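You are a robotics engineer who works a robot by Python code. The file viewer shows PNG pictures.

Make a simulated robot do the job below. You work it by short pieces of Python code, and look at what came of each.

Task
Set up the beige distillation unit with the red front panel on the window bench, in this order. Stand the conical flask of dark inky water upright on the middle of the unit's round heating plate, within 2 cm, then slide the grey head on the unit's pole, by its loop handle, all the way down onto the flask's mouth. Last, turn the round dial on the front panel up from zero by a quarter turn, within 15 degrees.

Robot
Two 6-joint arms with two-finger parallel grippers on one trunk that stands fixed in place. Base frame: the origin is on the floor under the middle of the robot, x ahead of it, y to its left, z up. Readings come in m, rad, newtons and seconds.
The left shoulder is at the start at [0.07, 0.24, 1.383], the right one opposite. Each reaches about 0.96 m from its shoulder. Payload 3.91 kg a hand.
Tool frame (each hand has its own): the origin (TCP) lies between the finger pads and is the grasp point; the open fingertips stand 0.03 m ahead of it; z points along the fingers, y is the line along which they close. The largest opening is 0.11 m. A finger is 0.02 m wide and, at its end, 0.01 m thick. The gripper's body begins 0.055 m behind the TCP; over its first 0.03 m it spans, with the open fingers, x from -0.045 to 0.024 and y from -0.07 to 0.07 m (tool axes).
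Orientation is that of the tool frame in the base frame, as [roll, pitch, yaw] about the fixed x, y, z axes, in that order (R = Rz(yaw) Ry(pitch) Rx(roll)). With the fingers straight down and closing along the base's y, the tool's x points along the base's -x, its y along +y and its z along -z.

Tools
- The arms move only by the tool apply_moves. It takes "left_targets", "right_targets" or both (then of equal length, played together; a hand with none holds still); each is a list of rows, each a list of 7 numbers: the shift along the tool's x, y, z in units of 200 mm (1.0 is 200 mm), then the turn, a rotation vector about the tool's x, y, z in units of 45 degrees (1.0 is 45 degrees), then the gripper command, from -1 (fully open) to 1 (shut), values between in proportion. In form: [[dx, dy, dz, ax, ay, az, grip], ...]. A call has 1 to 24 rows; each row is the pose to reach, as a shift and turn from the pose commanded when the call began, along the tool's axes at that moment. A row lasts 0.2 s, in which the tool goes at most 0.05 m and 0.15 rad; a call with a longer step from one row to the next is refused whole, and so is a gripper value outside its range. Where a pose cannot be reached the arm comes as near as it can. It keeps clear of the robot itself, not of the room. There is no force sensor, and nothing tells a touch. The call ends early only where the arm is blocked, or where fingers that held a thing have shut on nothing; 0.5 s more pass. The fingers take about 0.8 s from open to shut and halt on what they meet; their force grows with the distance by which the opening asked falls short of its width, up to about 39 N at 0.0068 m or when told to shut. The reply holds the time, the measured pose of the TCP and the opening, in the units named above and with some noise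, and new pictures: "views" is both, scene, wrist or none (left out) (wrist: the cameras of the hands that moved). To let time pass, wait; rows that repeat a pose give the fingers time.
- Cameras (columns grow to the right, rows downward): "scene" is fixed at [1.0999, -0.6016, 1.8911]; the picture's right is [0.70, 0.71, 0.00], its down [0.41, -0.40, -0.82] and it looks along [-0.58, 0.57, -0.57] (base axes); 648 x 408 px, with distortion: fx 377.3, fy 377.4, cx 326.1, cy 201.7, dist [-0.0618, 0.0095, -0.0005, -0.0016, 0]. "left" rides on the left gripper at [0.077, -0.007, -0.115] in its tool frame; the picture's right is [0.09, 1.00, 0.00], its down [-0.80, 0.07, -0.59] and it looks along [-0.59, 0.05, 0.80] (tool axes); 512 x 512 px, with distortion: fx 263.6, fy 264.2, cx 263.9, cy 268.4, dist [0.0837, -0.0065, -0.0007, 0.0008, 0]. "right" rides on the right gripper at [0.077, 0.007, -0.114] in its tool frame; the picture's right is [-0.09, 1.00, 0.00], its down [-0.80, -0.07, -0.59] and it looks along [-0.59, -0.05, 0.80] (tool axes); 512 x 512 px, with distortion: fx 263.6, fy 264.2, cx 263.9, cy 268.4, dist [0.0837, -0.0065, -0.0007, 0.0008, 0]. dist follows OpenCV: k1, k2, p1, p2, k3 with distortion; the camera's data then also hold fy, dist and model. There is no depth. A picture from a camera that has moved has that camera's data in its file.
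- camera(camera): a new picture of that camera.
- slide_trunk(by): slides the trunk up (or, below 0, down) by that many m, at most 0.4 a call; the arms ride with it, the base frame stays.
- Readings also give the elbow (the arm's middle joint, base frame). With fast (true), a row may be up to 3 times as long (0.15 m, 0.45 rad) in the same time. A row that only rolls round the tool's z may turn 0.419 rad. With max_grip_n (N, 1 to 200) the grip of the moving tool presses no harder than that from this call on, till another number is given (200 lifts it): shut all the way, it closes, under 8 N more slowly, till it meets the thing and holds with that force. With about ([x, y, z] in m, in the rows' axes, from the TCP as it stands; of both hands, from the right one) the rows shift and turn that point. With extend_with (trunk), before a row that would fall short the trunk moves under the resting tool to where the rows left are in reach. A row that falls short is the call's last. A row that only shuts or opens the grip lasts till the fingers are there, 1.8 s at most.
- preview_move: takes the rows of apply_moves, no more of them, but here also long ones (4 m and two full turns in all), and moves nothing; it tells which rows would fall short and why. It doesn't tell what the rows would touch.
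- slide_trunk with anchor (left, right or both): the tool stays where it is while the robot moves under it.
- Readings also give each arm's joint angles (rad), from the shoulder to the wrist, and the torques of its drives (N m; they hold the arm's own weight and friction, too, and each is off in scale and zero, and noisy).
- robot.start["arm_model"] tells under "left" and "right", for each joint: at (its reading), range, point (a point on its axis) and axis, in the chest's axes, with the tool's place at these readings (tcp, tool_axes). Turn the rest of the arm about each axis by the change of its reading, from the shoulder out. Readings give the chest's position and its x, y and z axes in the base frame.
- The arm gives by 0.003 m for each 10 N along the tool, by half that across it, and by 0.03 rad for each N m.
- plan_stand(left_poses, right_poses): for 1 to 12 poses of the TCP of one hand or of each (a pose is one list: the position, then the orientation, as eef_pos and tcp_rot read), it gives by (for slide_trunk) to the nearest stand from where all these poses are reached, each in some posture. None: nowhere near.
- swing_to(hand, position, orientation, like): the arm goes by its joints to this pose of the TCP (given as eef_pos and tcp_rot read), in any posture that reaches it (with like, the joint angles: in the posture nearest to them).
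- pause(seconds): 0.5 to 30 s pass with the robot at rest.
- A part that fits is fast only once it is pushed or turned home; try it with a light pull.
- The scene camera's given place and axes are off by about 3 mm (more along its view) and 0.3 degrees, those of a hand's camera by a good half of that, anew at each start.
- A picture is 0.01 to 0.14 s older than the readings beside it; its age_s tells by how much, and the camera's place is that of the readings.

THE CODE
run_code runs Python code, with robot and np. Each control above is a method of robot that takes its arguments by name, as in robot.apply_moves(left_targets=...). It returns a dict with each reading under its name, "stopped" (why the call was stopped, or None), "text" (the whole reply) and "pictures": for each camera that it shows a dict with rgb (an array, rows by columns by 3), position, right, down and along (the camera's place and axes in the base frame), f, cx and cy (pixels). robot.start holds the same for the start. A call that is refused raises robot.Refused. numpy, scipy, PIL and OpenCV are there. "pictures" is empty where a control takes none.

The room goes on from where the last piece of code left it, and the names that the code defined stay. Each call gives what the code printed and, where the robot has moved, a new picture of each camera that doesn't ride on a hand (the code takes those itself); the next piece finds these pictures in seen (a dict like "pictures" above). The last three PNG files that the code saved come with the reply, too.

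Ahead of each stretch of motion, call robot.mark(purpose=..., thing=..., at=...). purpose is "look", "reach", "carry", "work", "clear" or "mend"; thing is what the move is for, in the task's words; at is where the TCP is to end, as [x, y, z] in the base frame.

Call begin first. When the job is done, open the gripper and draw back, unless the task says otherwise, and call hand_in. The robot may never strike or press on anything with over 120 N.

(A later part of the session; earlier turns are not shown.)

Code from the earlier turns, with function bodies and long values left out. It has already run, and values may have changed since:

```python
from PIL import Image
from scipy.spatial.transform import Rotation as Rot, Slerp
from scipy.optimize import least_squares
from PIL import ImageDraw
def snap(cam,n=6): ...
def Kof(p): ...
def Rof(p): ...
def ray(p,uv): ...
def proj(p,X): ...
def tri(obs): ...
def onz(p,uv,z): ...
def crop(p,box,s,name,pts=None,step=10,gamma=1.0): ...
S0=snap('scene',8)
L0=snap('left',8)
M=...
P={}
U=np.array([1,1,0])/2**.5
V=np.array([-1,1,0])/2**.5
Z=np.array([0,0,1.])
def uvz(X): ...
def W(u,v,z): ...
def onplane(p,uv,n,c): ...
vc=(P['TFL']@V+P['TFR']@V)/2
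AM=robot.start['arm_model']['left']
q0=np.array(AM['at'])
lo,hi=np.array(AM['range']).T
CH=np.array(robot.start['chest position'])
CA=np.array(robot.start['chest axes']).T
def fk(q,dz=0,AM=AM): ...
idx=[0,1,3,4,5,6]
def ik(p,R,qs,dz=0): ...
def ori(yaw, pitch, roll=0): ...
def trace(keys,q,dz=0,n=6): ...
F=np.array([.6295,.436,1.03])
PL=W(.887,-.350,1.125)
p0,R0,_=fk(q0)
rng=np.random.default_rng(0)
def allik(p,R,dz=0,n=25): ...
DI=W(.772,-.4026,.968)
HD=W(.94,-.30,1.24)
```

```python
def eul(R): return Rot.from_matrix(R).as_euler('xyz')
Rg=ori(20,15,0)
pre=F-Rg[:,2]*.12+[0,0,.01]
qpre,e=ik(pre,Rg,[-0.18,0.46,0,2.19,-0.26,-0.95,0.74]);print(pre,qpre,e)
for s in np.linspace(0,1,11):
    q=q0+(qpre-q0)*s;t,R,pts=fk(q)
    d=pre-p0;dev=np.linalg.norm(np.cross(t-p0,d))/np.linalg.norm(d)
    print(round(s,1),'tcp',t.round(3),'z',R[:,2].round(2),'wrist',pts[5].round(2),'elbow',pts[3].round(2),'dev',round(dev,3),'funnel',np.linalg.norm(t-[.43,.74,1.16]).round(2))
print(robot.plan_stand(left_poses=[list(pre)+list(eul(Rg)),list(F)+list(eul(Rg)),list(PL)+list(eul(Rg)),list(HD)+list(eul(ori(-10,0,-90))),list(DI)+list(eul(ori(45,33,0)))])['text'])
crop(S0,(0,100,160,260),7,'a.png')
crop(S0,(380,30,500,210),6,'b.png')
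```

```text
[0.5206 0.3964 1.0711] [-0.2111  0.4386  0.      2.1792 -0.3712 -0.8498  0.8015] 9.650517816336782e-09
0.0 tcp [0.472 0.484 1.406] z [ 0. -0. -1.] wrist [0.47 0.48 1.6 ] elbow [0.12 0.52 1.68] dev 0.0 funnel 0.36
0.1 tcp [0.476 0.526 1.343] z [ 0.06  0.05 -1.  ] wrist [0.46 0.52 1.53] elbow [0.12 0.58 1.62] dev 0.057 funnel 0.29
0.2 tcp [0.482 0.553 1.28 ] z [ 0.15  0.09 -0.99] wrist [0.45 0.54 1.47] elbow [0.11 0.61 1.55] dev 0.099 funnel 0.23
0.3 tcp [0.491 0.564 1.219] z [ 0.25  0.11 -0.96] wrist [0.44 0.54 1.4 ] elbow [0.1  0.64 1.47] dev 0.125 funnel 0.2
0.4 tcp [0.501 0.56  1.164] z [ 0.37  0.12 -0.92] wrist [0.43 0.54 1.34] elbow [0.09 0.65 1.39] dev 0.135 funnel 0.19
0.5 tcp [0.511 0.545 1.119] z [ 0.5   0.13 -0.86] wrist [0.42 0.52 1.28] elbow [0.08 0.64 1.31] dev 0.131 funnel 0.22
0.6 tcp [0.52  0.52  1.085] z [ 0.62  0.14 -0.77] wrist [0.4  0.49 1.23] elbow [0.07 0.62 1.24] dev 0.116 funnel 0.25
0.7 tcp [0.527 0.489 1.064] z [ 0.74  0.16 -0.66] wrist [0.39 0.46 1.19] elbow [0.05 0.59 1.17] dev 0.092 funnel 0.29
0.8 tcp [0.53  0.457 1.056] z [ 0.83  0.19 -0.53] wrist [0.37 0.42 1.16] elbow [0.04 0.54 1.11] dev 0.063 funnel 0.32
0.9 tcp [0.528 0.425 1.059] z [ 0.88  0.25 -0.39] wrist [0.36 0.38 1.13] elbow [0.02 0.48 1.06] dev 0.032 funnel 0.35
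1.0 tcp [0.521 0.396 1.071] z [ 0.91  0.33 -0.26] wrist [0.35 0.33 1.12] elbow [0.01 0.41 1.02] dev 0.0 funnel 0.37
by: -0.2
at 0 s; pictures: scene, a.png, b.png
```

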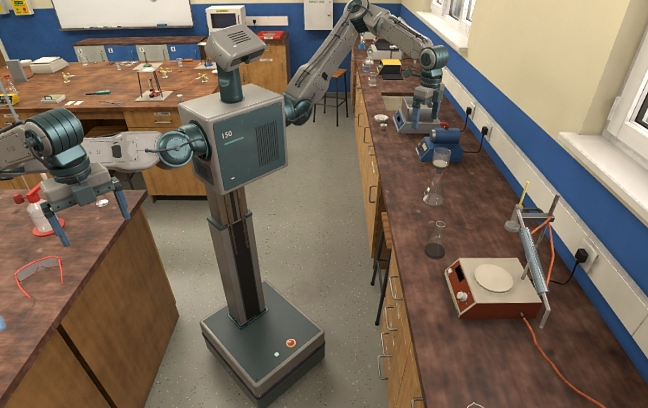

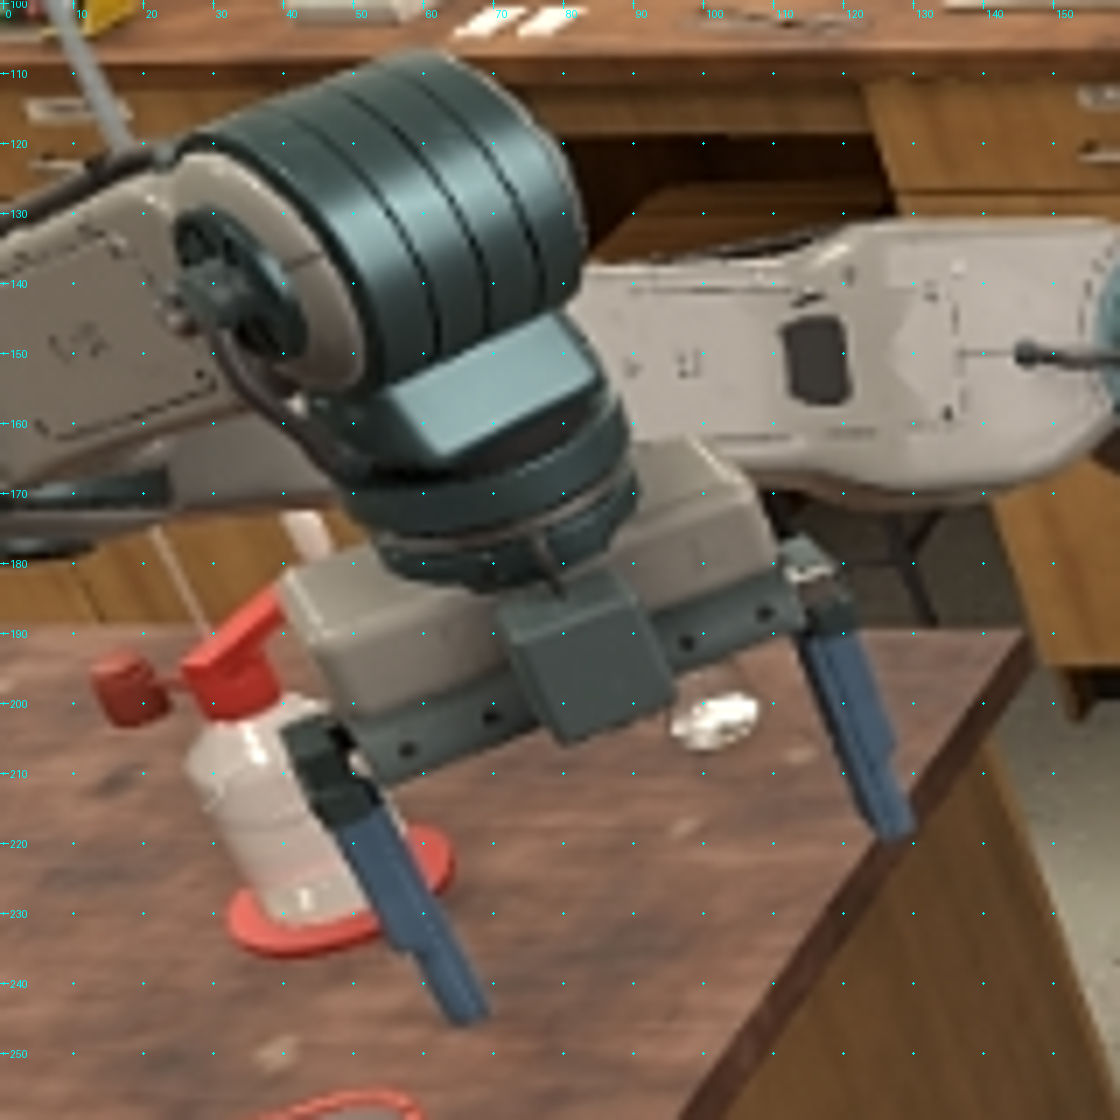

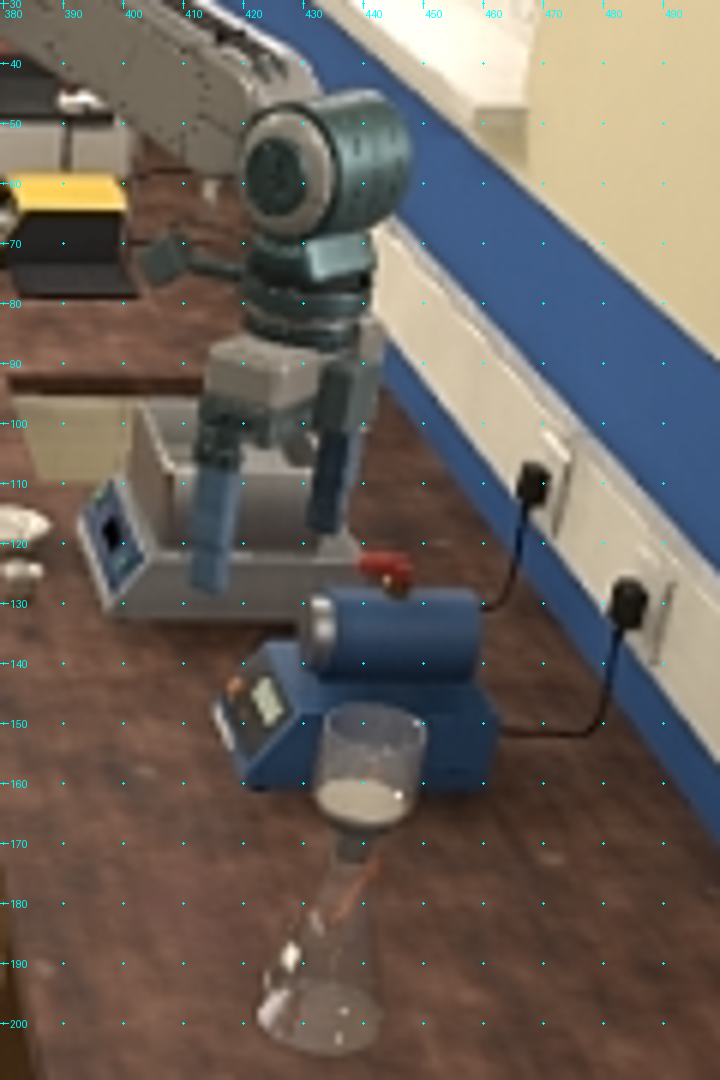

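```python
def ps(*poses): return robot.plan_stand(left_poses=[[float(x) for x in list(p)+list(eul(R))] for p,R in poses])['text']
for n,p,R in [('pre',pre,Rg),('F',F,Rg),('PL',PL,Rg),('H',HD,ori(-10,0,-90)),('H2',HD-[0,0,.07],ori(-10,0,-90)),('H+',HD,ori(-10,0,90)),('H30',HD,ori(-30,0,-90)),('D',DI,ori(45,33,0)),('D-45',DI,ori(45,33,-45)),('D45',DI,ori(45,33,45)),('Dpre',DI-.07*ori(45,33)[:,2],ori(45,33,-45))]:
    print(n,ps((p,R)))
```

```text
pre by: 0.0
F by: 0.0
PL by: -0.2
H by: -0.1
H2 by: -0.2
H+ by: -0.1
H30 by: -0.1
D by: -0.3
D-45 by: -0.3
D45 by: -0.3
Dpre by: -0.2
at 0 s; pictures: scene
```

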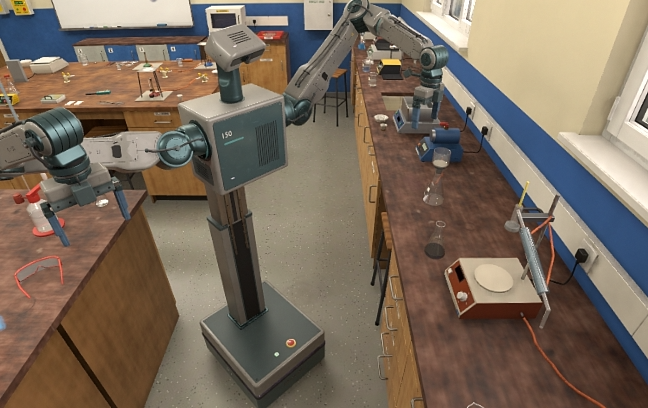

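```python
def row(pc,Rc,p,R,g):
    return [float(x) for x in np.r_[Rc.T@(p-pc)/.2,Rot.from_matrix(Rc.T@R).as_rotvec()/(np.pi/4),g]]
pc=np.array(robot.start['left_eef_pos']);Rc=Rot.from_euler('xyz',robot.start['left_tcp_rot']).as_matrix()
for n,p,R in [('pre',pre,Rg),('PL',PL,Rg),('H',HD,ori(-10,0,-90)),('H30',HD-[0,0,.07],ori(-30,0,-90)),('D',DI,ori(45,33,0))]:
    print(n,robot.preview_move(left_targets=[row(pc,Rc,p,R,-1)])['text'],'\n')
```

```text
pre left hand would fall short: row 1 (row 1: joint 1, 2 at its end (1 is at the shoulder); short by 0.03 m and 0.105 rad; another posture of the arm reaches the last pose; with extend_with the robot looks for a place from which the rows are in reach) 

PL left hand would fall short: row 1 (row 1: joint 2 at its end (1 is at the shoulder); short by 0.318 m and 0.855 rad; another posture of the arm reaches the last pose; with extend_with the robot looks for a place from which the rows are in reach) 

H left hand would fall short: row 1 (row 1: joint 4 at its end (1 is at the shoulder); short by 0.28 m and 1.274 rad; another posture of the arm reaches the last pose; with extend_with the robot looks for a place from which the rows are in reach) 

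H30 left hand would fall short: row 1 (row 1: joint 4 at its end (1 is at the shoulder); short by 0.324 m and 1.257 rad; another posture of the arm reaches the last pose; with extend_with the robot looks for a place from which the rows are in reach) 

D left hand would fall short: row 1 (row 1: joint 2 at its end (1 is at the shoulder); short by 0.471 m and 0.977 rad; another posture of the arm reaches the last pose; with extend_with the robot looks for a place from which the rows are in reach)
at 0 s; pictures: scene
```

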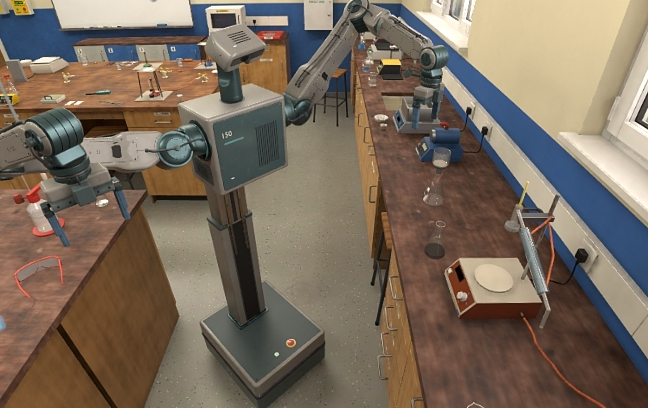

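```python
def fl(x): return [float(a) for a in x]
robot.mark(purpose='reach',thing='conical flask of dark inky water',at=fl(F))
r=robot.swing_to(hand='left',position=fl(pre),orientation=fl(eul(Rg)),like=fl(qpre))
print(r['text'])
L1=snap('left');S1=snap('scene')
def full(p,name,rot=0,gamma=.85):
    a=(255*(p['rgb']/255.)**gamma).astype(np.uint8)
    Image.fromarray(a).resize((1024,1024),Image.LANCZOS).rotate(rot).save(name)
full(L1,'a.png',180)
```

```text
Traceback (most recent call last):
  File "code10", line 4, in <module>
    r=robot.swing_to(hand='left',position=fl(pre),orientation=fl(eul(Rg)),like=fl(qpre))
Refused: it found no way there; nothing moved
at 0 s; pictures: scene
```

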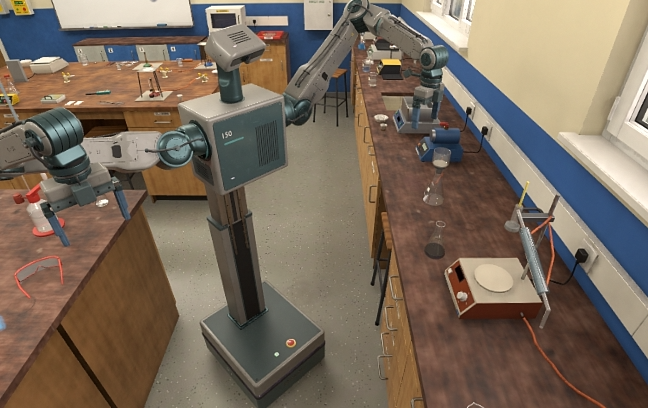

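```python
def swingcheck(qa,qb):
    pa=fk(qa)[0];pb=fk(qb)[0];dv=[];fu=[];zz=[];fk_=[]
    for s in np.linspace(0,1,21):
        t,R,pts=fk(qa+(qb-qa)*s);d=pb-pa
        dv.append(np.linalg.norm(np.cross(t-pa,d))/np.linalg.norm(d));fu.append(np.linalg.norm(t-[.43,.74,1.16]));zz.append(t[2]);fk_.append(np.linalg.norm(t-F))
    return np.round([max(dv),min(fu),min(zz),min(fk_)],3)
def full(p,name,rot=0,gamma=.85):
    a=(255*(p['rgb']/255.)**gamma).astype(np.uint8)
    Image.fromarray(a).resize((1024,1024),Image.LANCZOS).rotate(rot).save(name)
for back,up in [(.15,.03),(.17,.06)]:
    pre=F-Rg[:,2]*back+[0,0,up]
    qpre,e=ik(pre,Rg,qpre);print(pre,qpre,swingcheck(q0,qpre))
    try:
        r=robot.swing_to(hand='left',position=fl(pre),orientation=fl(eul(Rg)),like=fl(qpre))
        print(r['text']);L1=snap('left');S1=snap('scene');full(L1,'a.png',180);break
    except robot.Refused as ex: print('refused',ex)
```

```text
[0.4933 0.3864 1.0988] [-0.2551  0.4693  0.      2.2993 -0.3614 -0.9373  0.8054] [0.132 0.199 1.068 0.127]
refused it found no way there; nothing moved
[0.4752 0.3798 1.134 ] [-0.2566  0.5182  0.      2.4087 -0.325  -1.0509  0.8014] [0.131 0.208 1.087 0.147]
refused it found no way there; nothing moved
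at 0 s; pictures: scene
```

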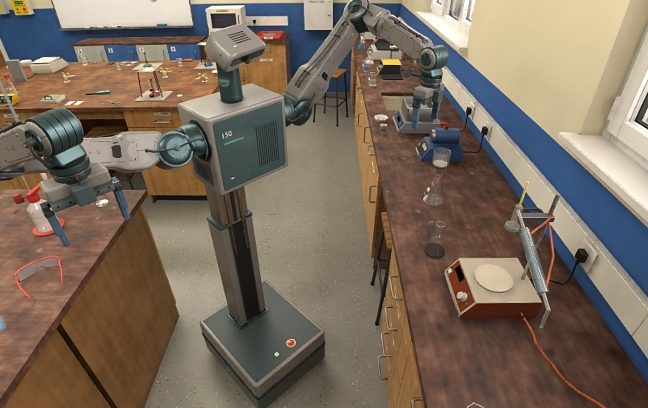

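```python
done=False
for p,Rr in [([.52,.39,1.15],ori(20,20)),([.52,.39,1.15],ori(15,35)),([.52,.39,1.20],ori(20,30)),([.52,.40,1.20],ori(15,45)),([.50,.36,1.22],ori(15,30)),([.52,.40,1.26],ori(15,40))]:
    p=np.array(p);qq,e=ik(p,Rr,qpre);print(p,qq,round(e,4),swingcheck(q0,qq))
    try:
        r=robot.swing_to(hand='left',position=fl(p),orientation=fl(eul(Rr)),like=fl(qq))
        print(r['text']);L1=snap('left');S1=snap('scene');full(L1,'a.png',180);done=True;pc,Rc=p,Rr;break
    except robot.Refused as ex: print('refused',ex)
```

```text
[0.52 0.39 1.15] [-0.0679  0.5369  0.      2.3396 -0.1427 -1.1944  0.692 ] 0.0 [0.128 0.208 1.115 0.138]
refused it found no way there; nothing moved
[0.52 0.39 1.15] [ 0.0404  0.6754  0.      2.3339  0.2165 -1.4337  0.6491] 0.0 [0.119 0.217 1.131 0.156]
time_s: 4.6
left_eef_pos: [0.5206, 0.3896, 1.151]
left_tcp_rot: [-3.139, 0.956, -2.876]
left_gripper_width: 0.1102
left_joint angles: [-0.819, 2.454, 0.0, 2.342, 0.054, -1.052, 2.595]
left_joint torques: [18.96, 9.81, 0.4, 0.01, -0.3, -0.46, 0.0]
left_elbow: [0.3145, 0.5014, 1.587]
right_eef_pos: [0.3532, -0.5307, 1.4387]
right_tcp_rot: [-3.14, -0.002, -3.141]
right_gripper_width: 0.11
right_joint angles: [0.492, 1.861, 0.0, 1.93, 2.016, -1.932, 0.368]
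right_joint torques: [5.47, 12.69, -1.85, -5.82, 0.04, 0.03, -0.06]
right_elbow: [0.0309, -0.6308, 1.4969]
trunk travel left (down, up): [-0.878, 0.062]
chest position: [0.003, -0.0007, 1.3834]
chest axes: [[1.0, 0.0, -0.0019], [0.0, 1.0, 0.0005], [0.0019, -0.0005, 1.0]]
at 5 s; pictures: scene, a.png
```

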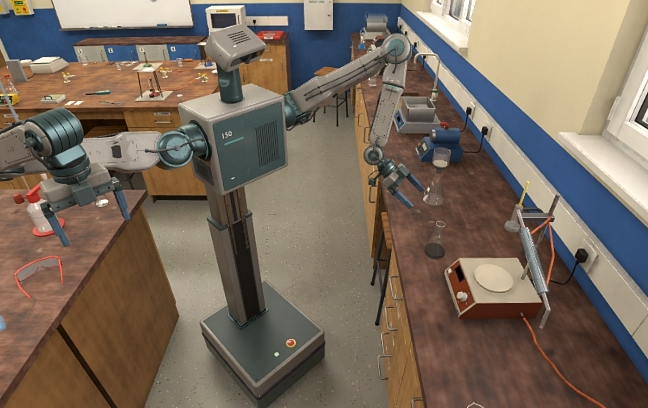

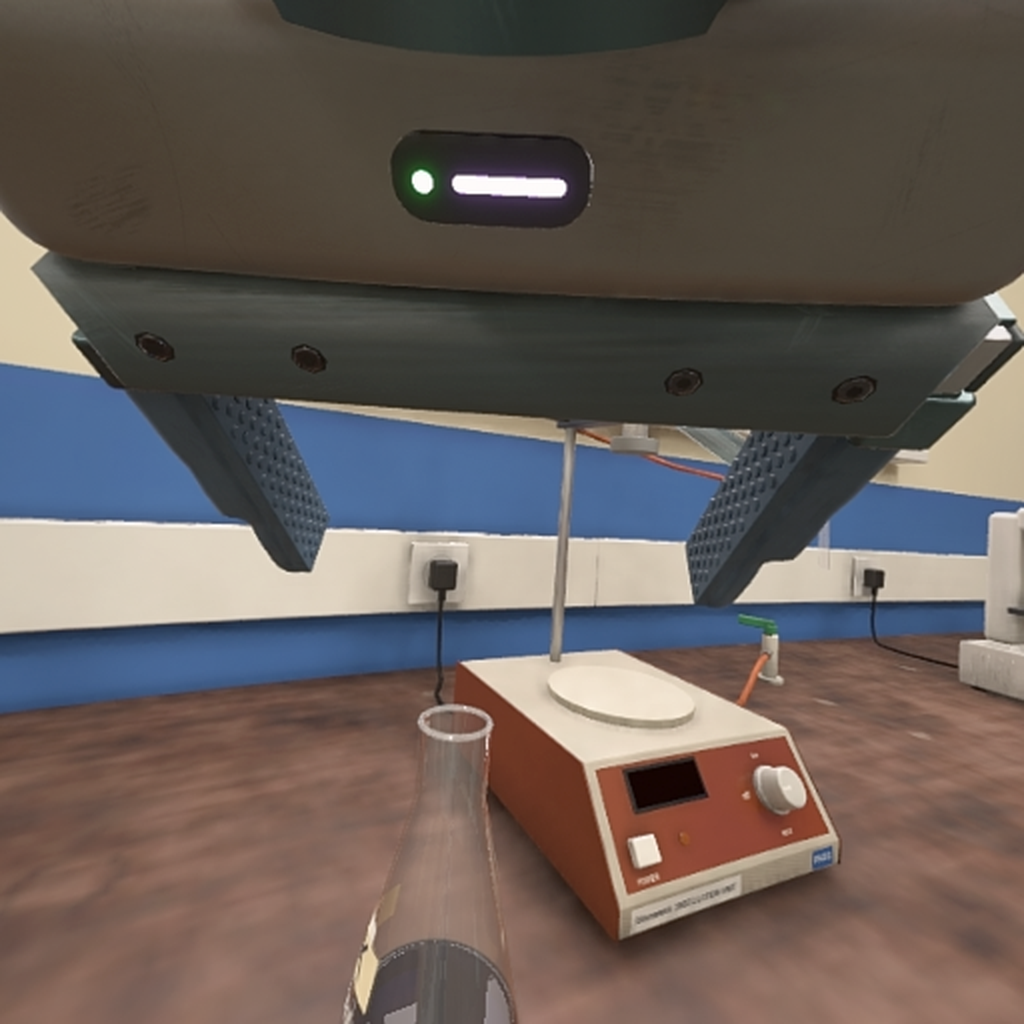

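```python
q1=np.array(r['left_joint angles']);print(fk(q1)[0])
def showswing(qa,qb,dz=0):
    pa=fk(qa,dz)[0];pb=fk(qb,dz)[0]
    for s in np.linspace(0,1,11):
        t,R,pts=fk(qa+(qb-qa)*s,dz);d=pb-pa
        k=np.clip((t-pa)@d/(d@d),0,1)
        print(round(s,1),'tcp',t.round(3),'z',R[:,2].round(2),'y',R[:,1].round(2),'wrist',pts[5].round(2),'elbow',pts[3].round(2),'dev',np.linalg.norm(t-pa-k*d).round(3))
showswing(q0,q1)
pre=F-Rg[:,2]*.12+[0,0,.01]
qpre,e=ik(pre,Rg,[-0.18,0.46,0,2.19,-0.26,-0.95,0.74])
showswing(q1,qpre)
def cropr(p,box,s,name,pts=None,step=10,gamma=1.0):
    # as crop, but turned by 180 deg; labels keep original pixel coordinates
    a=(255*(p['rgb']/255.)**gamma).astype(np.uint8)
    im=Image.fromarray(a).crop(box); im=im.resize((im.width*s,im.height*s),Image.BICUBIC).rotate(180)
    d=ImageDraw.Draw(im);X=lambda u:im.width-(u-box[0]+.5)*s;Y=lambda v:im.height-(v-box[1]+.5)*s
    for u in range(-(-box[0]//step)*step,box[2],step):
        d.line([(X(u),0),(X(u),8)],fill='cyan'); d.text((X(u)+2,8),str(u),fill='cyan')
        for v in range(-(-box[1]//step)*step,box[3],step): d.ellipse([X(u)-1,Y(v)-1,X(u)+1,Y(v)+1],fill='cyan')
    for v in range(-(-box[1]//step)*step,box[3],step):
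        d.line([(0,Y(v)),(8,Y(v))],fill='cyan'); d.text((10,Y(v)-5),str(v),fill='cyan')
    if pts is not None:
        for u,v in proj(p,pts): d.ellipse([X(u)-2,Y(v)-2,X(u)+2,Y(v)+2],fill='lime')
    im.save(name)
def circ(c,rad,n=24,a=U,b=V): t=np.linspace(0,2*np.pi,n,endpoint=False);return np.array(c)+rad*(np.outer(np.cos(t),a)+np.outer(np.sin(t),b))
pts=np.vstack([circ(P['rim'],.017),circ(W(.887,-.35,.997),.061),circ(W(.887,-.35,1.204),.024),[P[k] for k in('TFL','TFR','TBL','MFL','MFR','BFL','dial')]])
cropr(L1,(85,35,315,200),6,'a.png',pts)
cropr(L1,(140,260,250,310),10,'b.png',pts)
cropr(L1,(90,80,160,150),14,'c.png')
```

```text
[0.5178 0.3902 1.1527]
0.0 tcp [0.472 0.484 1.406] z [ 0. -0. -1.] y [-0.  1. -0.] wrist [0.47 0.48 1.6 ] elbow [0.12 0.52 1.68] dev 0.0
0.1 tcp [0.473 0.509 1.37 ] z [-0.03  0.21 -0.98] y [-0.13  0.97  0.21] wrist [0.48 0.47 1.56] elbow [0.14 0.52 1.67] dev 0.036
0.2 tcp [0.477 0.529 1.341] z [-0.03  0.4  -0.92] y [-0.22  0.89  0.4 ] wrist [0.48 0.45 1.51] elbow [0.16 0.52 1.67] dev 0.065
0.3 tcp [0.485 0.544 1.317] z [ 0.02  0.55 -0.83] y [-0.3   0.8   0.52] wrist [0.48 0.44 1.48] elbow [0.18 0.52 1.66] dev 0.087
0.4 tcp [0.496 0.55  1.297] z [ 0.11  0.66 -0.74] y [-0.37  0.72  0.59] wrist [0.48 0.42 1.44] elbow [0.2  0.51 1.66] dev 0.101
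0.5 tcp [0.509 0.547 1.276] z [ 0.23  0.72 -0.66] y [-0.43  0.68  0.6 ] wrist [0.47 0.41 1.4 ] elbow [0.23 0.51 1.65] dev 0.106
0.6 tcp [0.521 0.534 1.254] z [ 0.36  0.72 -0.59] y [-0.46  0.69  0.55] wrist [0.45 0.4  1.37] elbow [0.24 0.51 1.64] dev 0.103
0.7 tcp [0.531 0.51  1.23 ] z [ 0.51  0.66 -0.55] y [-0.47  0.75  0.47] wrist [0.44 0.38 1.34] elbow [0.26 0.51 1.63] dev 0.092
0.8 tcp [0.535 0.477 1.205] z [ 0.63  0.55 -0.54] y [-0.43  0.83  0.35] wrist [0.41 0.37 1.31] elbow [0.28 0.51 1.62] dev 0.071
0.9 tcp [0.532 0.437 1.178] z [ 0.73  0.4  -0.55] y [-0.36  0.92  0.19] wrist [0.39 0.36 1.28] elbow [0.3 0.5 1.6] dev 0.04
1.0 tcp [0.518 0.39  1.153] z [ 0.79  0.21 -0.58] y [-0.26  0.97 -0.  ] wrist [0.37 0.35 1.26] elbow [0.32 0.5  1.59] dev 0.0
0.0 tcp [0.518 0.39  1.153] z [ 0.79  0.21 -0.58] y [-0.26  0.97 -0.  ] wrist [0.37 0.35 1.26] elbow [0.32 0.5  1.59] dev 0.0
0.1 tcp [0.516 0.42  1.159] z [ 0.81  0.22 -0.54] y [-0.26  0.96 -0.01] wrist [0.36 0.38 1.26] elbow [0.26 0.56 1.56] dev 0.03
0.2 tcp [0.512 0.445 1.16 ] z [ 0.83  0.23 -0.51] y [-0.27  0.96 -0.01] wrist [0.35 0.4  1.26] elbow [0.21 0.6  1.52] dev 0.055
0.3 tcp [0.507 0.465 1.156] z [ 0.85  0.24 -0.47] y [-0.27  0.96 -0.01] wrist [0.34 0.42 1.25] elbow [0.15 0.63 1.46] dev 0.075
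0.4 tcp [0.501 0.478 1.148] z [ 0.87  0.25 -0.43] y [-0.28  0.96 -0.01] wrist [0.34 0.43 1.23] elbow [0.1  0.65 1.4 ] dev 0.089
0.5 tcp [0.496 0.485 1.136] z [ 0.88  0.26 -0.39] y [-0.29  0.96 -0.01] wrist [0.33 0.43 1.21] elbow [0.06 0.65 1.33] dev 0.096
0.6 tcp [0.494 0.484 1.121] z [ 0.89  0.28 -0.35] y [-0.3   0.95 -0.01] wrist [0.32 0.43 1.19] elbow [0.03 0.63 1.26] dev 0.094
0.7 tcp [0.494 0.474 1.106] z [ 0.9   0.3  -0.32] y [-0.32  0.95 -0.01] wrist [0.32 0.42 1.17] elbow [0.01 0.59 1.19] dev 0.084
0.8 tcp [0.499 0.456 1.091] z [ 0.9   0.31 -0.3 ] y [-0.33  0.94 -0.01] wrist [0.33 0.4  1.15] elbow [0.   0.55 1.12] dev 0.065
0.9 tcp [0.508 0.43  1.078] z [ 0.91  0.32 -0.27] y [-0.34  0.94 -0.  ] wrist [0.34 0.37 1.13] elbow [0.   0.48 1.06] dev 0.036
1.0 tcp [0.521 0.396 1.071] z [ 0.91  0.33 -0.26] y [-0.34  0.94 -0.  ] wrist [0.35 0.33 1.12] elbow [0.01 0.41 1.02] dev 0.0
at 5 s; pictures: a.png, b.png, c.png
```

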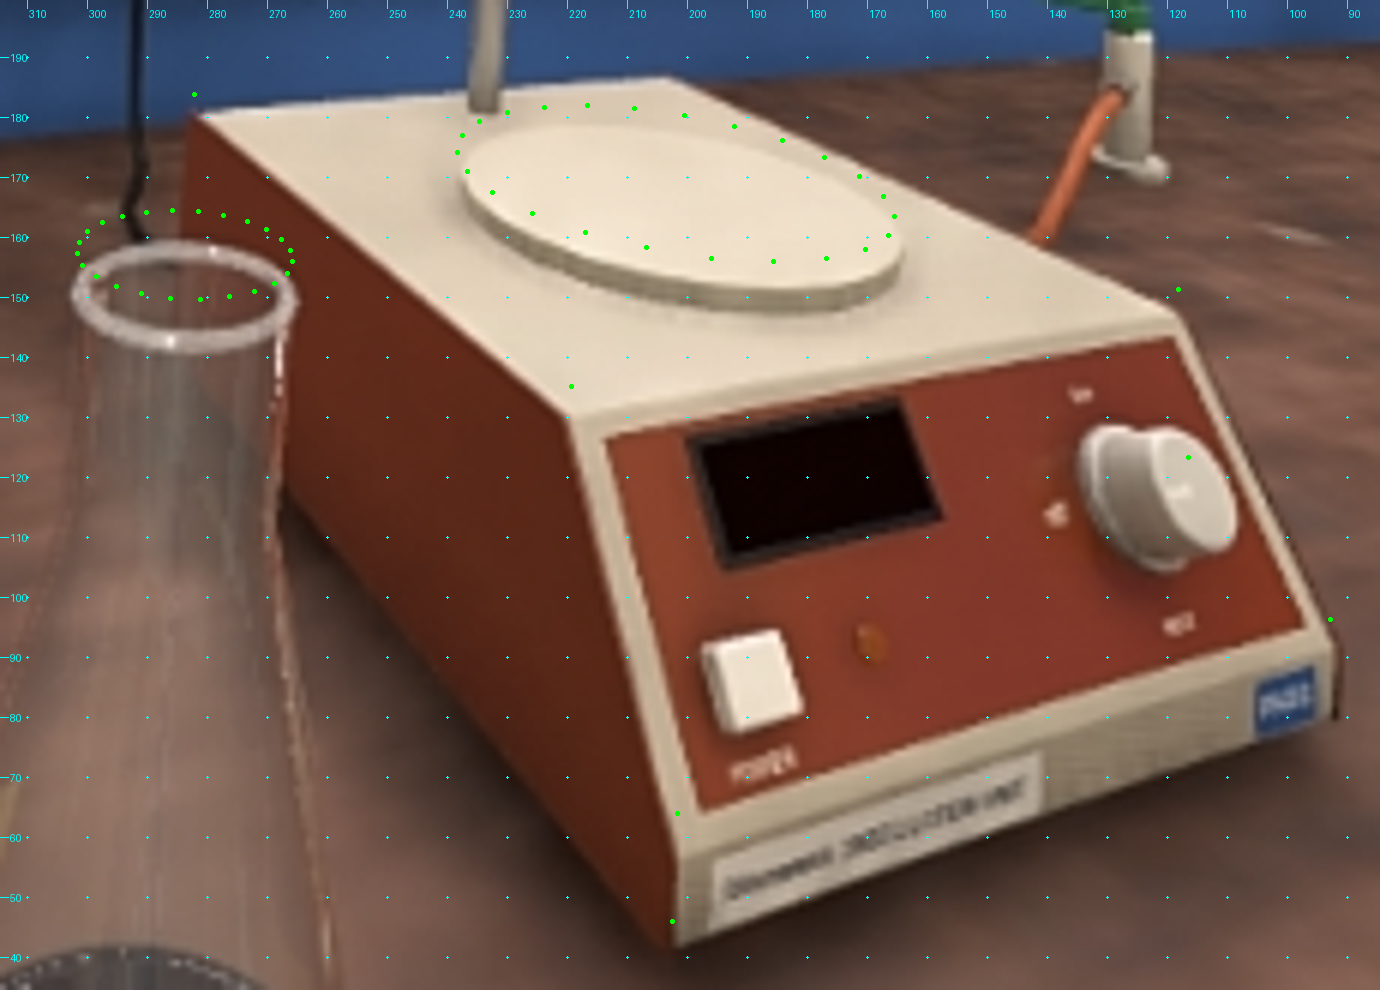

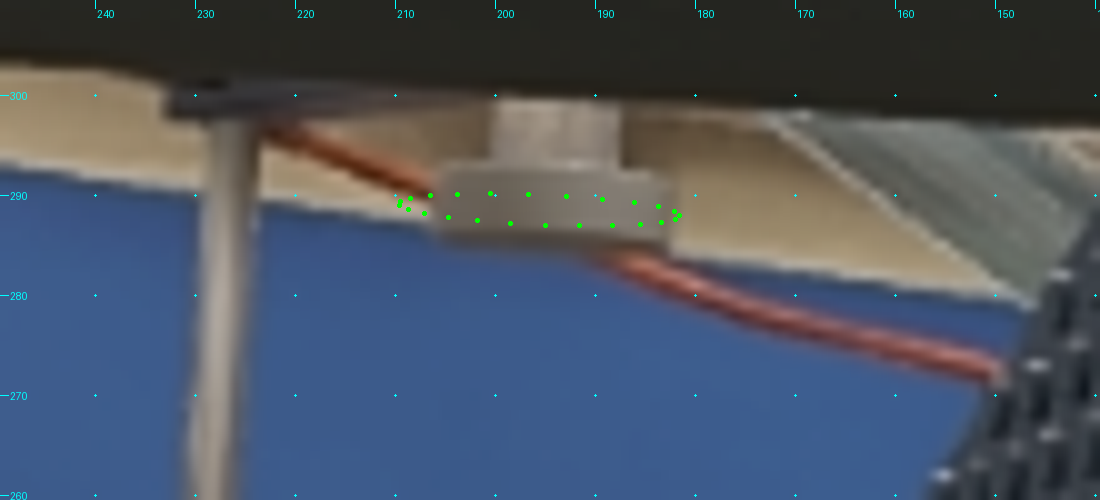

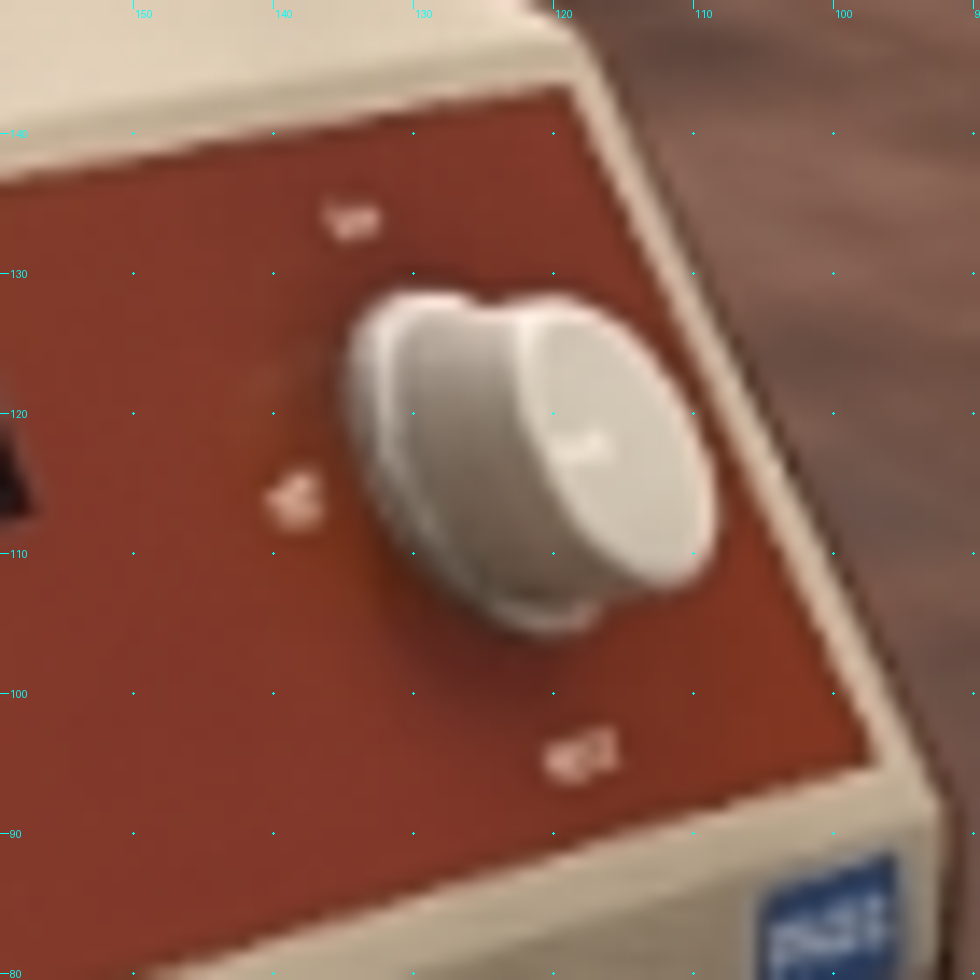

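```python
OBS={k:[(S0,'s',M[k][0]),(L0,'l',M[k][1])] for k in('rim','TFL','TFR','TBL','MFL','MFR','BFL','dial')}
for k,uv in {'rim':(283.7,150.3),'TFL':(219.8,129.5),'TFR':(118,146.8),'TBL':(282,180.5),'MFL':(201.5,56.8),'MFR':(92.3,92),'BFL':(202,41.5),'dial':(115.5,118)}.items(): OBS[k].append((L1,'l',uv))
OBS['polebase']=[(S0,'s',(522.3,278)),(L1,'l',(234,181))]
OBS['TBR']=[(S0,'s',(541.8,302)),(L1,'l',(202.5,186.7))]
def corr(p,x):
    q=dict(p);R=Rof(p).T;q['position']=p['position']+R@x[:3];R2=R@Rot.from_rotvec(x[3:]).as_matrix()
    q['right'],q['down'],q['along']=R2.T;return q
def ba():
    global XS,XL,P
    ks=list(OBS);X0=np.concatenate([tri([(p,uv) for p,c,uv in OBS[k]])[0] for k in ks])
    def f(x):
        xs,xl=x[:6],x[6:12];res=[xs/np.r_[.003,.003,.005,[.005]*3],xl/np.r_[.002,.002,.003,[.003]*3]]
        for i,k in enumerate(ks):
            for p,c,uv in OBS[k]: res.append((proj(corr(p,xs if c=='s' else xl),x[12+3*i:15+3*i])[0]-uv)/(.5 if c=='s' else .8))
        return np.concatenate(res)
    s=least_squares(f,np.r_[np.zeros(12),X0],x_scale=1e-3);XS,XL=s.x[:6],s.x[6:12]
    print('XS',XS,'XL',XL,'rms',np.sqrt(np.mean(s.fun[12:]**2)))
    for i,k in enumerate(ks): P[k]=s.x[12+3*i:15+3*i];print(k,P[k],uvz(P[k]))
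ba()
def fitcirc(obs,c0,r0):
    def f(x):
        return np.concatenate([[ (np.linalg.norm(onz(p,uv,x[2])[:2]-x[:2])-x[3])*1e3 for uv in uvs] for p,uvs in obs])
    s=least_squares(f,np.r_[c0,r0]);return s.x,s.fun
x,res=fitcirc([(corr(S0,XS),[(473.8,274),(512.6,282),(488,263.2),(498,291.3)]),(corr(L0,XL),[(187,291),(234.5,294),(209,275)]),(corr(L1,XL),[(237.7,170.5),(164,158.5),(215,178.7),(185,151.3),(210,154.3),(190,174)])],W(.887,-.35,.995),.06)
print('plate',x,uvz(x[:3]),res)
PLC=x[:3]
print('liq',tri([(corr(S0,XS),M['liq'][0]),(corr(L0,XL),M['liq'][1])]))
print('cap',uvz(tri([(corr(S0,XS),(511.2,227.5)),(corr(L1,XL),(194.3,285))])[0]))
```

```text
XS [ 0.0003  0.0013 -0.0007 -0.004   0.0008  0.0018] XL [ 0.0001  0.0003  0.0012  0.0006  0.0029 -0.0009] rms 0.2702348279703234
rim [0.6333 0.4373 1.0413] [ 0.757  -0.1386  1.0413]
TFL [0.7487 0.39   0.9823] [ 0.8052 -0.2536  0.9823]
TFR [0.888  0.2492 0.9827] [ 0.8041 -0.4517  0.9827]
TBL [0.8954 0.5371 0.9821] [ 1.0129 -0.2534  0.9821]
MFL [0.7217 0.3622 0.9226] [ 0.7664 -0.2542  0.9226]
MFR [0.8609 0.2216 0.9236] [ 0.7655 -0.4521  0.9236]
BFL [0.7224 0.362  0.9062] [ 0.7668 -0.2548  0.9062]
dial [0.8308 0.2569 0.9641] [ 0.7691 -0.4058  0.9641]
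polebase [0.9501 0.4507 0.9832] [ 0.9905 -0.3531  0.9832]
TBR [1.0359 0.3938 0.9834] [ 1.011  -0.4541  0.9834]
plate [0.8787 0.3804 0.9895 0.0616] [ 0.8903 -0.3523  0.9895] [-0.5025 -0.1434  1.542   0.2976  1.4534 -0.4422 -1.5733 -0.4191  1.0282
  1.7356 -0.6079  0.4774 -2.8459]
liq (array([0.6328, 0.4374, 0.9154]), array([ 0.1019, -0.0141, -0.0331, -0.0512]))
cap [ 0.8898 -0.3539  1.1983]
at 5 s; pictures: none, as the robot has not moved
```

```python
F=np.array([.6333,.4373,1.023])
pre=F-Rg[:,2]*.12+[0,0,.01]
qpre,e=ik(pre,Rg,qpre);print(pre,[q.round(2) for q in allik(pre,Rg,0,40)])
robot.mark(purpose='reach',thing='conical flask of dark inky water',at=fl(F))
try:
    r=robot.swing_to(hand='left',position=fl(pre),orientation=fl(eul(Rg)),like=fl(qpre))
    print(r['text']);L2=snap('left');S2=snap('scene');full(L2,'a.png',180);pc,Rc=pre,Rg
except robot.Refused as ex: print('refused',ex)
```

```text
[0.5244 0.3977 1.0641] [array([-0.21,  0.43,  0.  ,  2.16, -0.38, -0.83,  0.8 ]), array([-0.21,  0.43,  0.  ,  2.16,  2.76,  0.83, -2.34])]
refused it found no way there; nothing moved
at 5 s; pictures: scene
```

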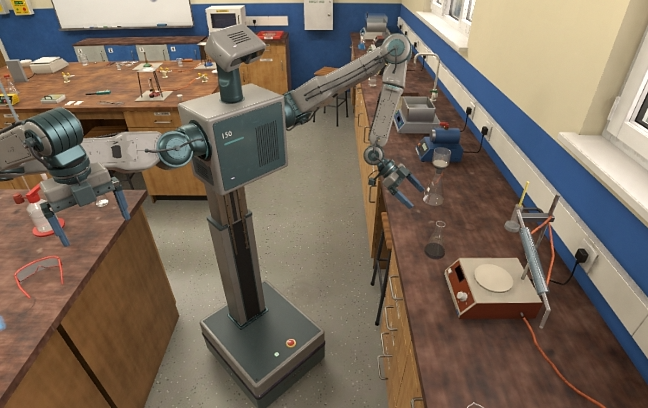

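```python
PL=np.r_[PLC[:2],1.115]
def pv(poses,g=-1): 
    try: return robot.preview_move(left_targets=[row(pc,Rc,p,R,g) for p,R in poses])
    except robot.Refused as ex: return {'text':'refused '+str(ex)}
o=pv([(pre,Rg)]);print(o)
print(pv([(F,Rg)])['text'])
print(pv([(PL,Rg)])['text'])
for n in (8,14,20):
    path=[fk(q1+(qpre-q1)*s)[:2] for s in np.linspace(0,1,n+1)[1:]]
    print(n,pv(path+[(F,Rg),(PL,Rg)])['text'])
help(robot.swing_to)
```

```text
{'stopped': None, 'text': 'left hand would fall short: row 1 (row 1: joint 2 at its end (1 is at the shoulder); short by 0.045 m and 0.192 rad; another posture of the arm reaches the last pose; with extend_with the robot looks for a place from which the rows are in reach)', 'left hand would fall short': 'row 1 (row 1: joint 2 at its end (1 is at the shoulder); short by 0.045 m and 0.192 rad; another posture of the arm reaches the last pose; with extend_with the robot looks for a place from which the rows are in reach)', 'pictures': {}}
left hand would fall short: row 1 (row 1: joint 2 at its end (1 is at the shoulder); short by 0.117 m and 0.227 rad; another posture of the arm reaches the last pose; with extend_with the robot looks for a place from which the rows are in reach)
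left hand would fall short: row 1 (row 1: joint 2 at its end (1 is at the shoulder); short by 0.327 m and 0.332 rad; another posture of the arm reaches the last pose; with extend_with the robot looks for a place from which the rows are in reach)
8 every row is in reach
14 every row is in reach
20 left hand would fall short: row 8 (row 8: the arm can't take that pose from this posture; short by 0.003 m and 0.0 rad; another posture of the arm reaches the last pose; with extend_with the robot looks for a place from which the rows are in reach)
Help on function call in module __main__:

call(**given)
at 5 s; pictures: scene
```

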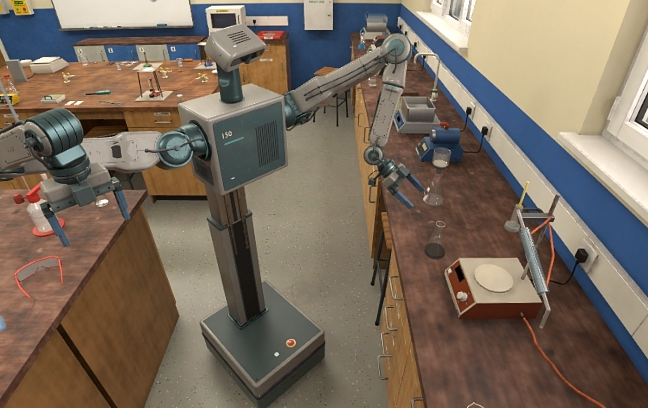

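```python
def mkpath(n): 
    path=[fk(q1+(qpre-q1)*s)[:2] for s in np.linspace(0,1,n+1)[1:]]
    path=[(p,Rot.from_matrix(R).as_matrix()) for p,R in path];path[-1]=(pre,Rg);return path
DI=W(.775,-.4058,.960);HD=W(.945,-.30,1.235)
for n in (8,9,10,11,12,13,14,15,16):
    print(n,pv(mkpath(n)+[(F,Rg),(PL,Rg),(HD,ori(-15,0,-90)),(HD-[0,0,.07],ori(-15,0,-90)),(DI-.08*ori(45,33)[:,2],ori(45,33,-45)),(DI,ori(45,33,-45)),(DI,ori(45,33,45))])['text'])
```

```text
8 every row is in reach
9 every row is in reach
10 left hand would fall short: row 4 (row 4: the arm can't take that pose from this posture; short by 0.003 m and 0.0 rad; another posture of the arm reaches the last pose; with extend_with the robot looks for a place from which the rows are in reach)
11 left hand would fall short: row 5 (row 5: the arm can't take that pose from this posture; short by 0.009 m and 0.017 rad; another posture of the arm reaches the last pose; with extend_with the robot looks for a place from which the rows are in reach)
12 left hand would fall short: row 5 (row 5: the arm can't take that pose from this posture; short by 0.005 m and 0.017 rad; another posture of the arm reaches the last pose; with extend_with the robot looks for a place from which the rows are in reach)
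13 left hand would fall short: row 6 (row 6: the arm can't take that pose from this posture; short by 0.013 m and 0.035 rad; another posture of the arm reaches the last pose; with extend_with the robot looks for a place from which the rows are in reach)
14 every row is in reach
15 left hand would fall short: row 6 (row 6: the arm can't take that pose from this posture; short by 0.003 m and 0.0 rad; another posture of the arm reaches the last pose; with extend_with the robot looks for a place from which the rows are in reach)
16 left hand would fall short: row 7 (row 7: the arm can't take that pose from this posture; short by 0.008 m and 0.017 rad; another posture of the arm reaches the last pose; with extend_with the robot looks for a place from which the rows are in reach)
at 5 s; pictures: scene
```

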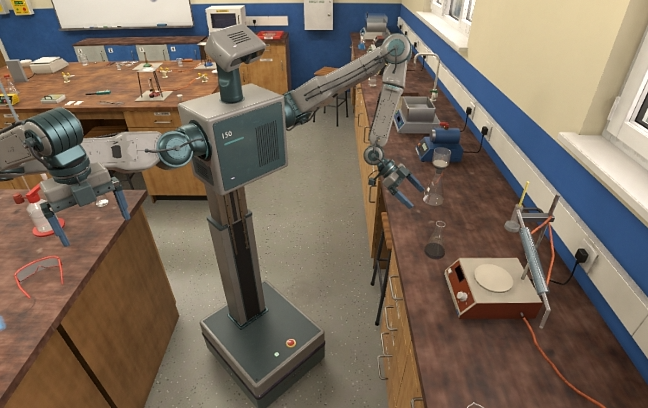

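```python
import time
t0=time.time()
for n in (7,8,9,14):
    s=''
    for dy in (-.006,-.004,-.003,-.002,-.001,0,.001,.002,.003):
        path=mkpath(n);path=[(p+[0,dy,0],R) for p,R in path[:-1]]+[path[-1]]
        t=pv(path+[(F,Rg)])['text']
        s+=' ok' if t.startswith('every') else ' r'+t.split('row ')[1].split(' ')[0]
    print(n,s)
print(time.time()-t0)
```

```text
7  r6, r6, ok ok ok r3 r3 r3 r3
8  r7, r7, r7, ok ok ok r4 r4 r3,
9  r8, ok ok ok r4 ok r4 r4 r4
14  r12, ok ok ok r6 ok ok r6 r6,
5.079181909561157
at 5 s; pictures: scene
```

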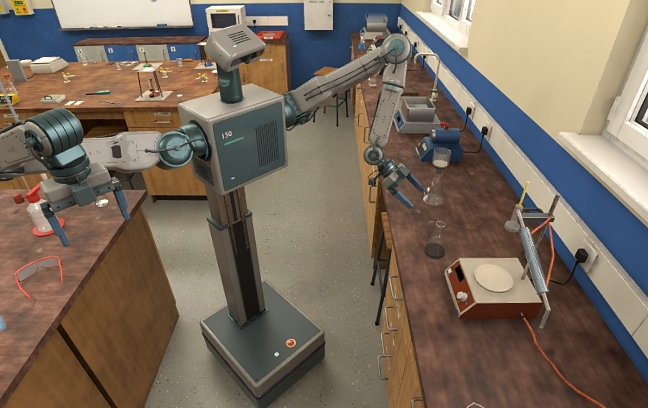

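```python
def go(poses,g,**kw):
    global pc,Rc,r
    gs=g if hasattr(g,'__len__') else [g]*len(poses)
    r=robot.apply_moves(left_targets=[row(pc,Rc,p,R,gg) for (p,R),gg in zip(poses,gs)],**kw)
    pm=np.array(r['left_eef_pos']);Rm=Rot.from_euler('xyz',r['left_tcp_rot']).as_matrix()
    pc,Rc=poses[-1]
    print('stopped',r['stopped'],'t',r['time_s'],'pos',pm,'err',pm-pc,'rot err',Rot.from_matrix(Rc.T@Rm).as_rotvec(),'w',r['left_gripper_width'],'\nq',r['left_joint angles'],'tau',r['left_joint torques'],'chest',r['chest position'])
    return r
path=mkpath(14);path=[(p+[0,-.003,0],R) for p,R in path[:-1]]+[path[-1]]
t=pv(path+[(F,Rg)])['text'];print(t)
if t.startswith('every'):
    robot.mark(purpose='reach',thing='conical flask of dark inky water',at=fl(F))
    go(path,-1);print(r['text'])
    L2=snap('left');S2=snap('scene');full(L2,'a.png',180)
```

```text
every row is in reach
stopped None t 8.2 pos [0.5243 0.3984 1.0653] err [-0.0001  0.0007  0.0012] rot err [-0.0011  0.005  -0.0004] w 0.1102 
q [-0.202, 0.436, 0.0, 2.161, -0.368, -0.841, 0.801] tau [6.67, 11.28, 0.24, 10.26, -0.28, 0.45, 0.02] chest [0.0024, -0.0015, 1.3812]
time_s: 8.2
left_eef_pos: [0.5243, 0.3984, 1.0653]
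left_tcp_rot: [3.142, 1.304, -2.791]
left_gripper_width: 0.1102
left_joint angles: [-0.202, 0.436, 0.0, 2.161, -0.368, -0.841, 0.801]
left_joint torques: [6.67, 11.28, 0.24, 10.26, -0.28, 0.45, 0.02]
left_elbow: [0.0157, 0.4138, 1.0144]
right_eef_pos: [0.3516, -0.53, 1.4386]
right_tcp_rot: [-3.14, -0.002, -3.141]
right_gripper_width: 0.11
right_joint angles: [0.487, 1.866, 0.0, 1.93, 2.018, -1.927, 0.367]
right_joint torques: [4.83, 11.97, -1.67, -6.4, -0.08, 0.02, -0.12]
right_elbow: [0.0296, -0.6316, 1.4999]
left joints allow a turn about the tool's z of: [3.665, -2.094]
trunk travel left (down, up): [-0.878, 0.062]
chest position: [0.0024, -0.0015, 1.3812]
chest axes: [[1.0, 0.0, -0.001], [0.0, 1.0, 0.0002], [0.001, -0.0002, 1.0]]
at 8 s; pictures: scene, a.png
```

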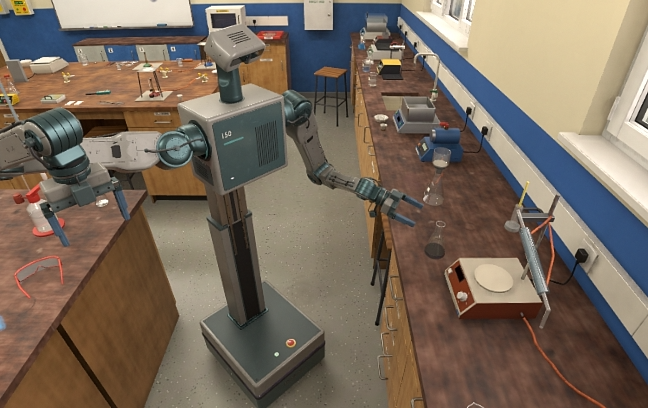

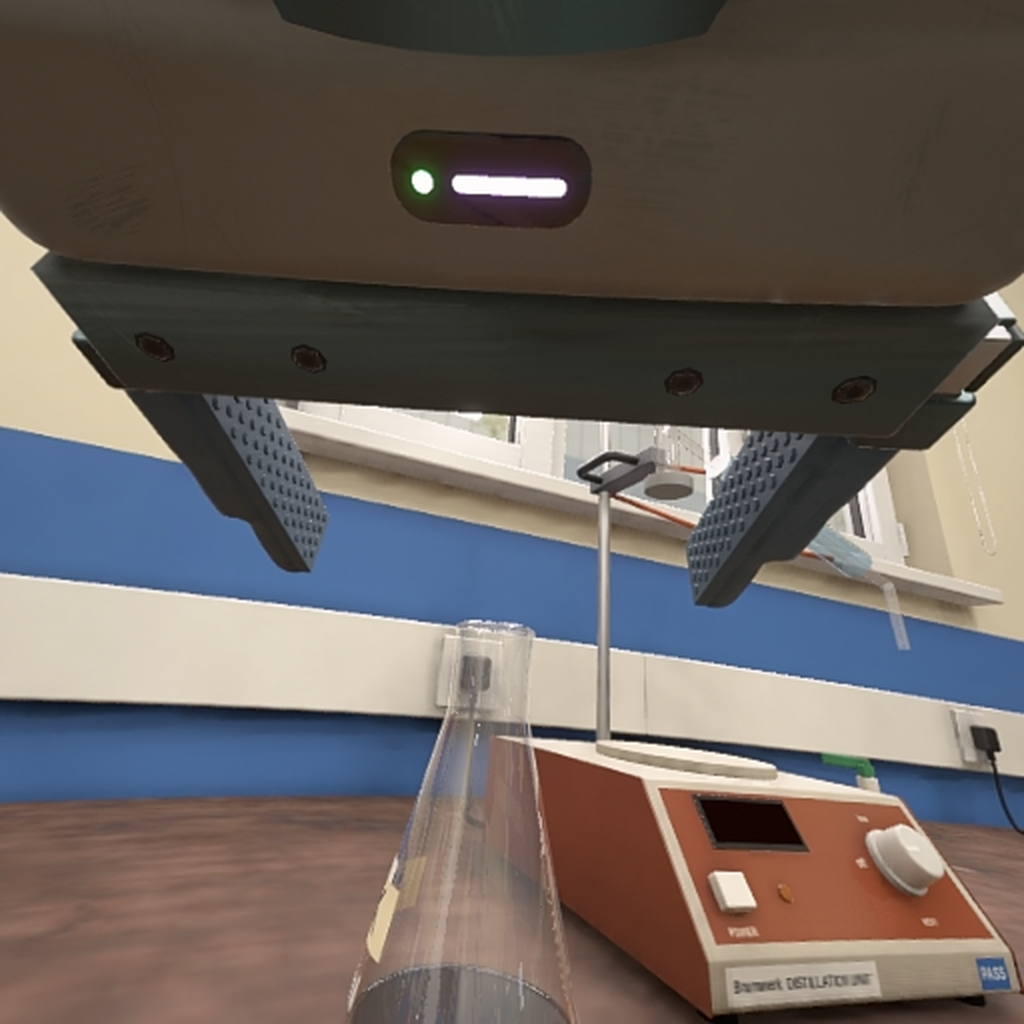

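```python
c2=corr(L2,XL)
pts=np.vstack([circ(P['rim'],.017),circ(F,.016),circ(PLC,.061),circ(W(.890,-.353,1.198),.022),[P[k] for k in('TFL','TFR','TBL','MFL','MFR','BFL','dial','polebase')]])
cropr(c2,(0,0,345,215),4,'a.png',pts)
cropr(c2,(150,245,235,305),14,'b.png',pts,step=5)
cropr(c2,(215,120,315,215),11,'c.png',pts,step=10)
```

```text
at 8 s; pictures: a.png, b.png, c.png
```

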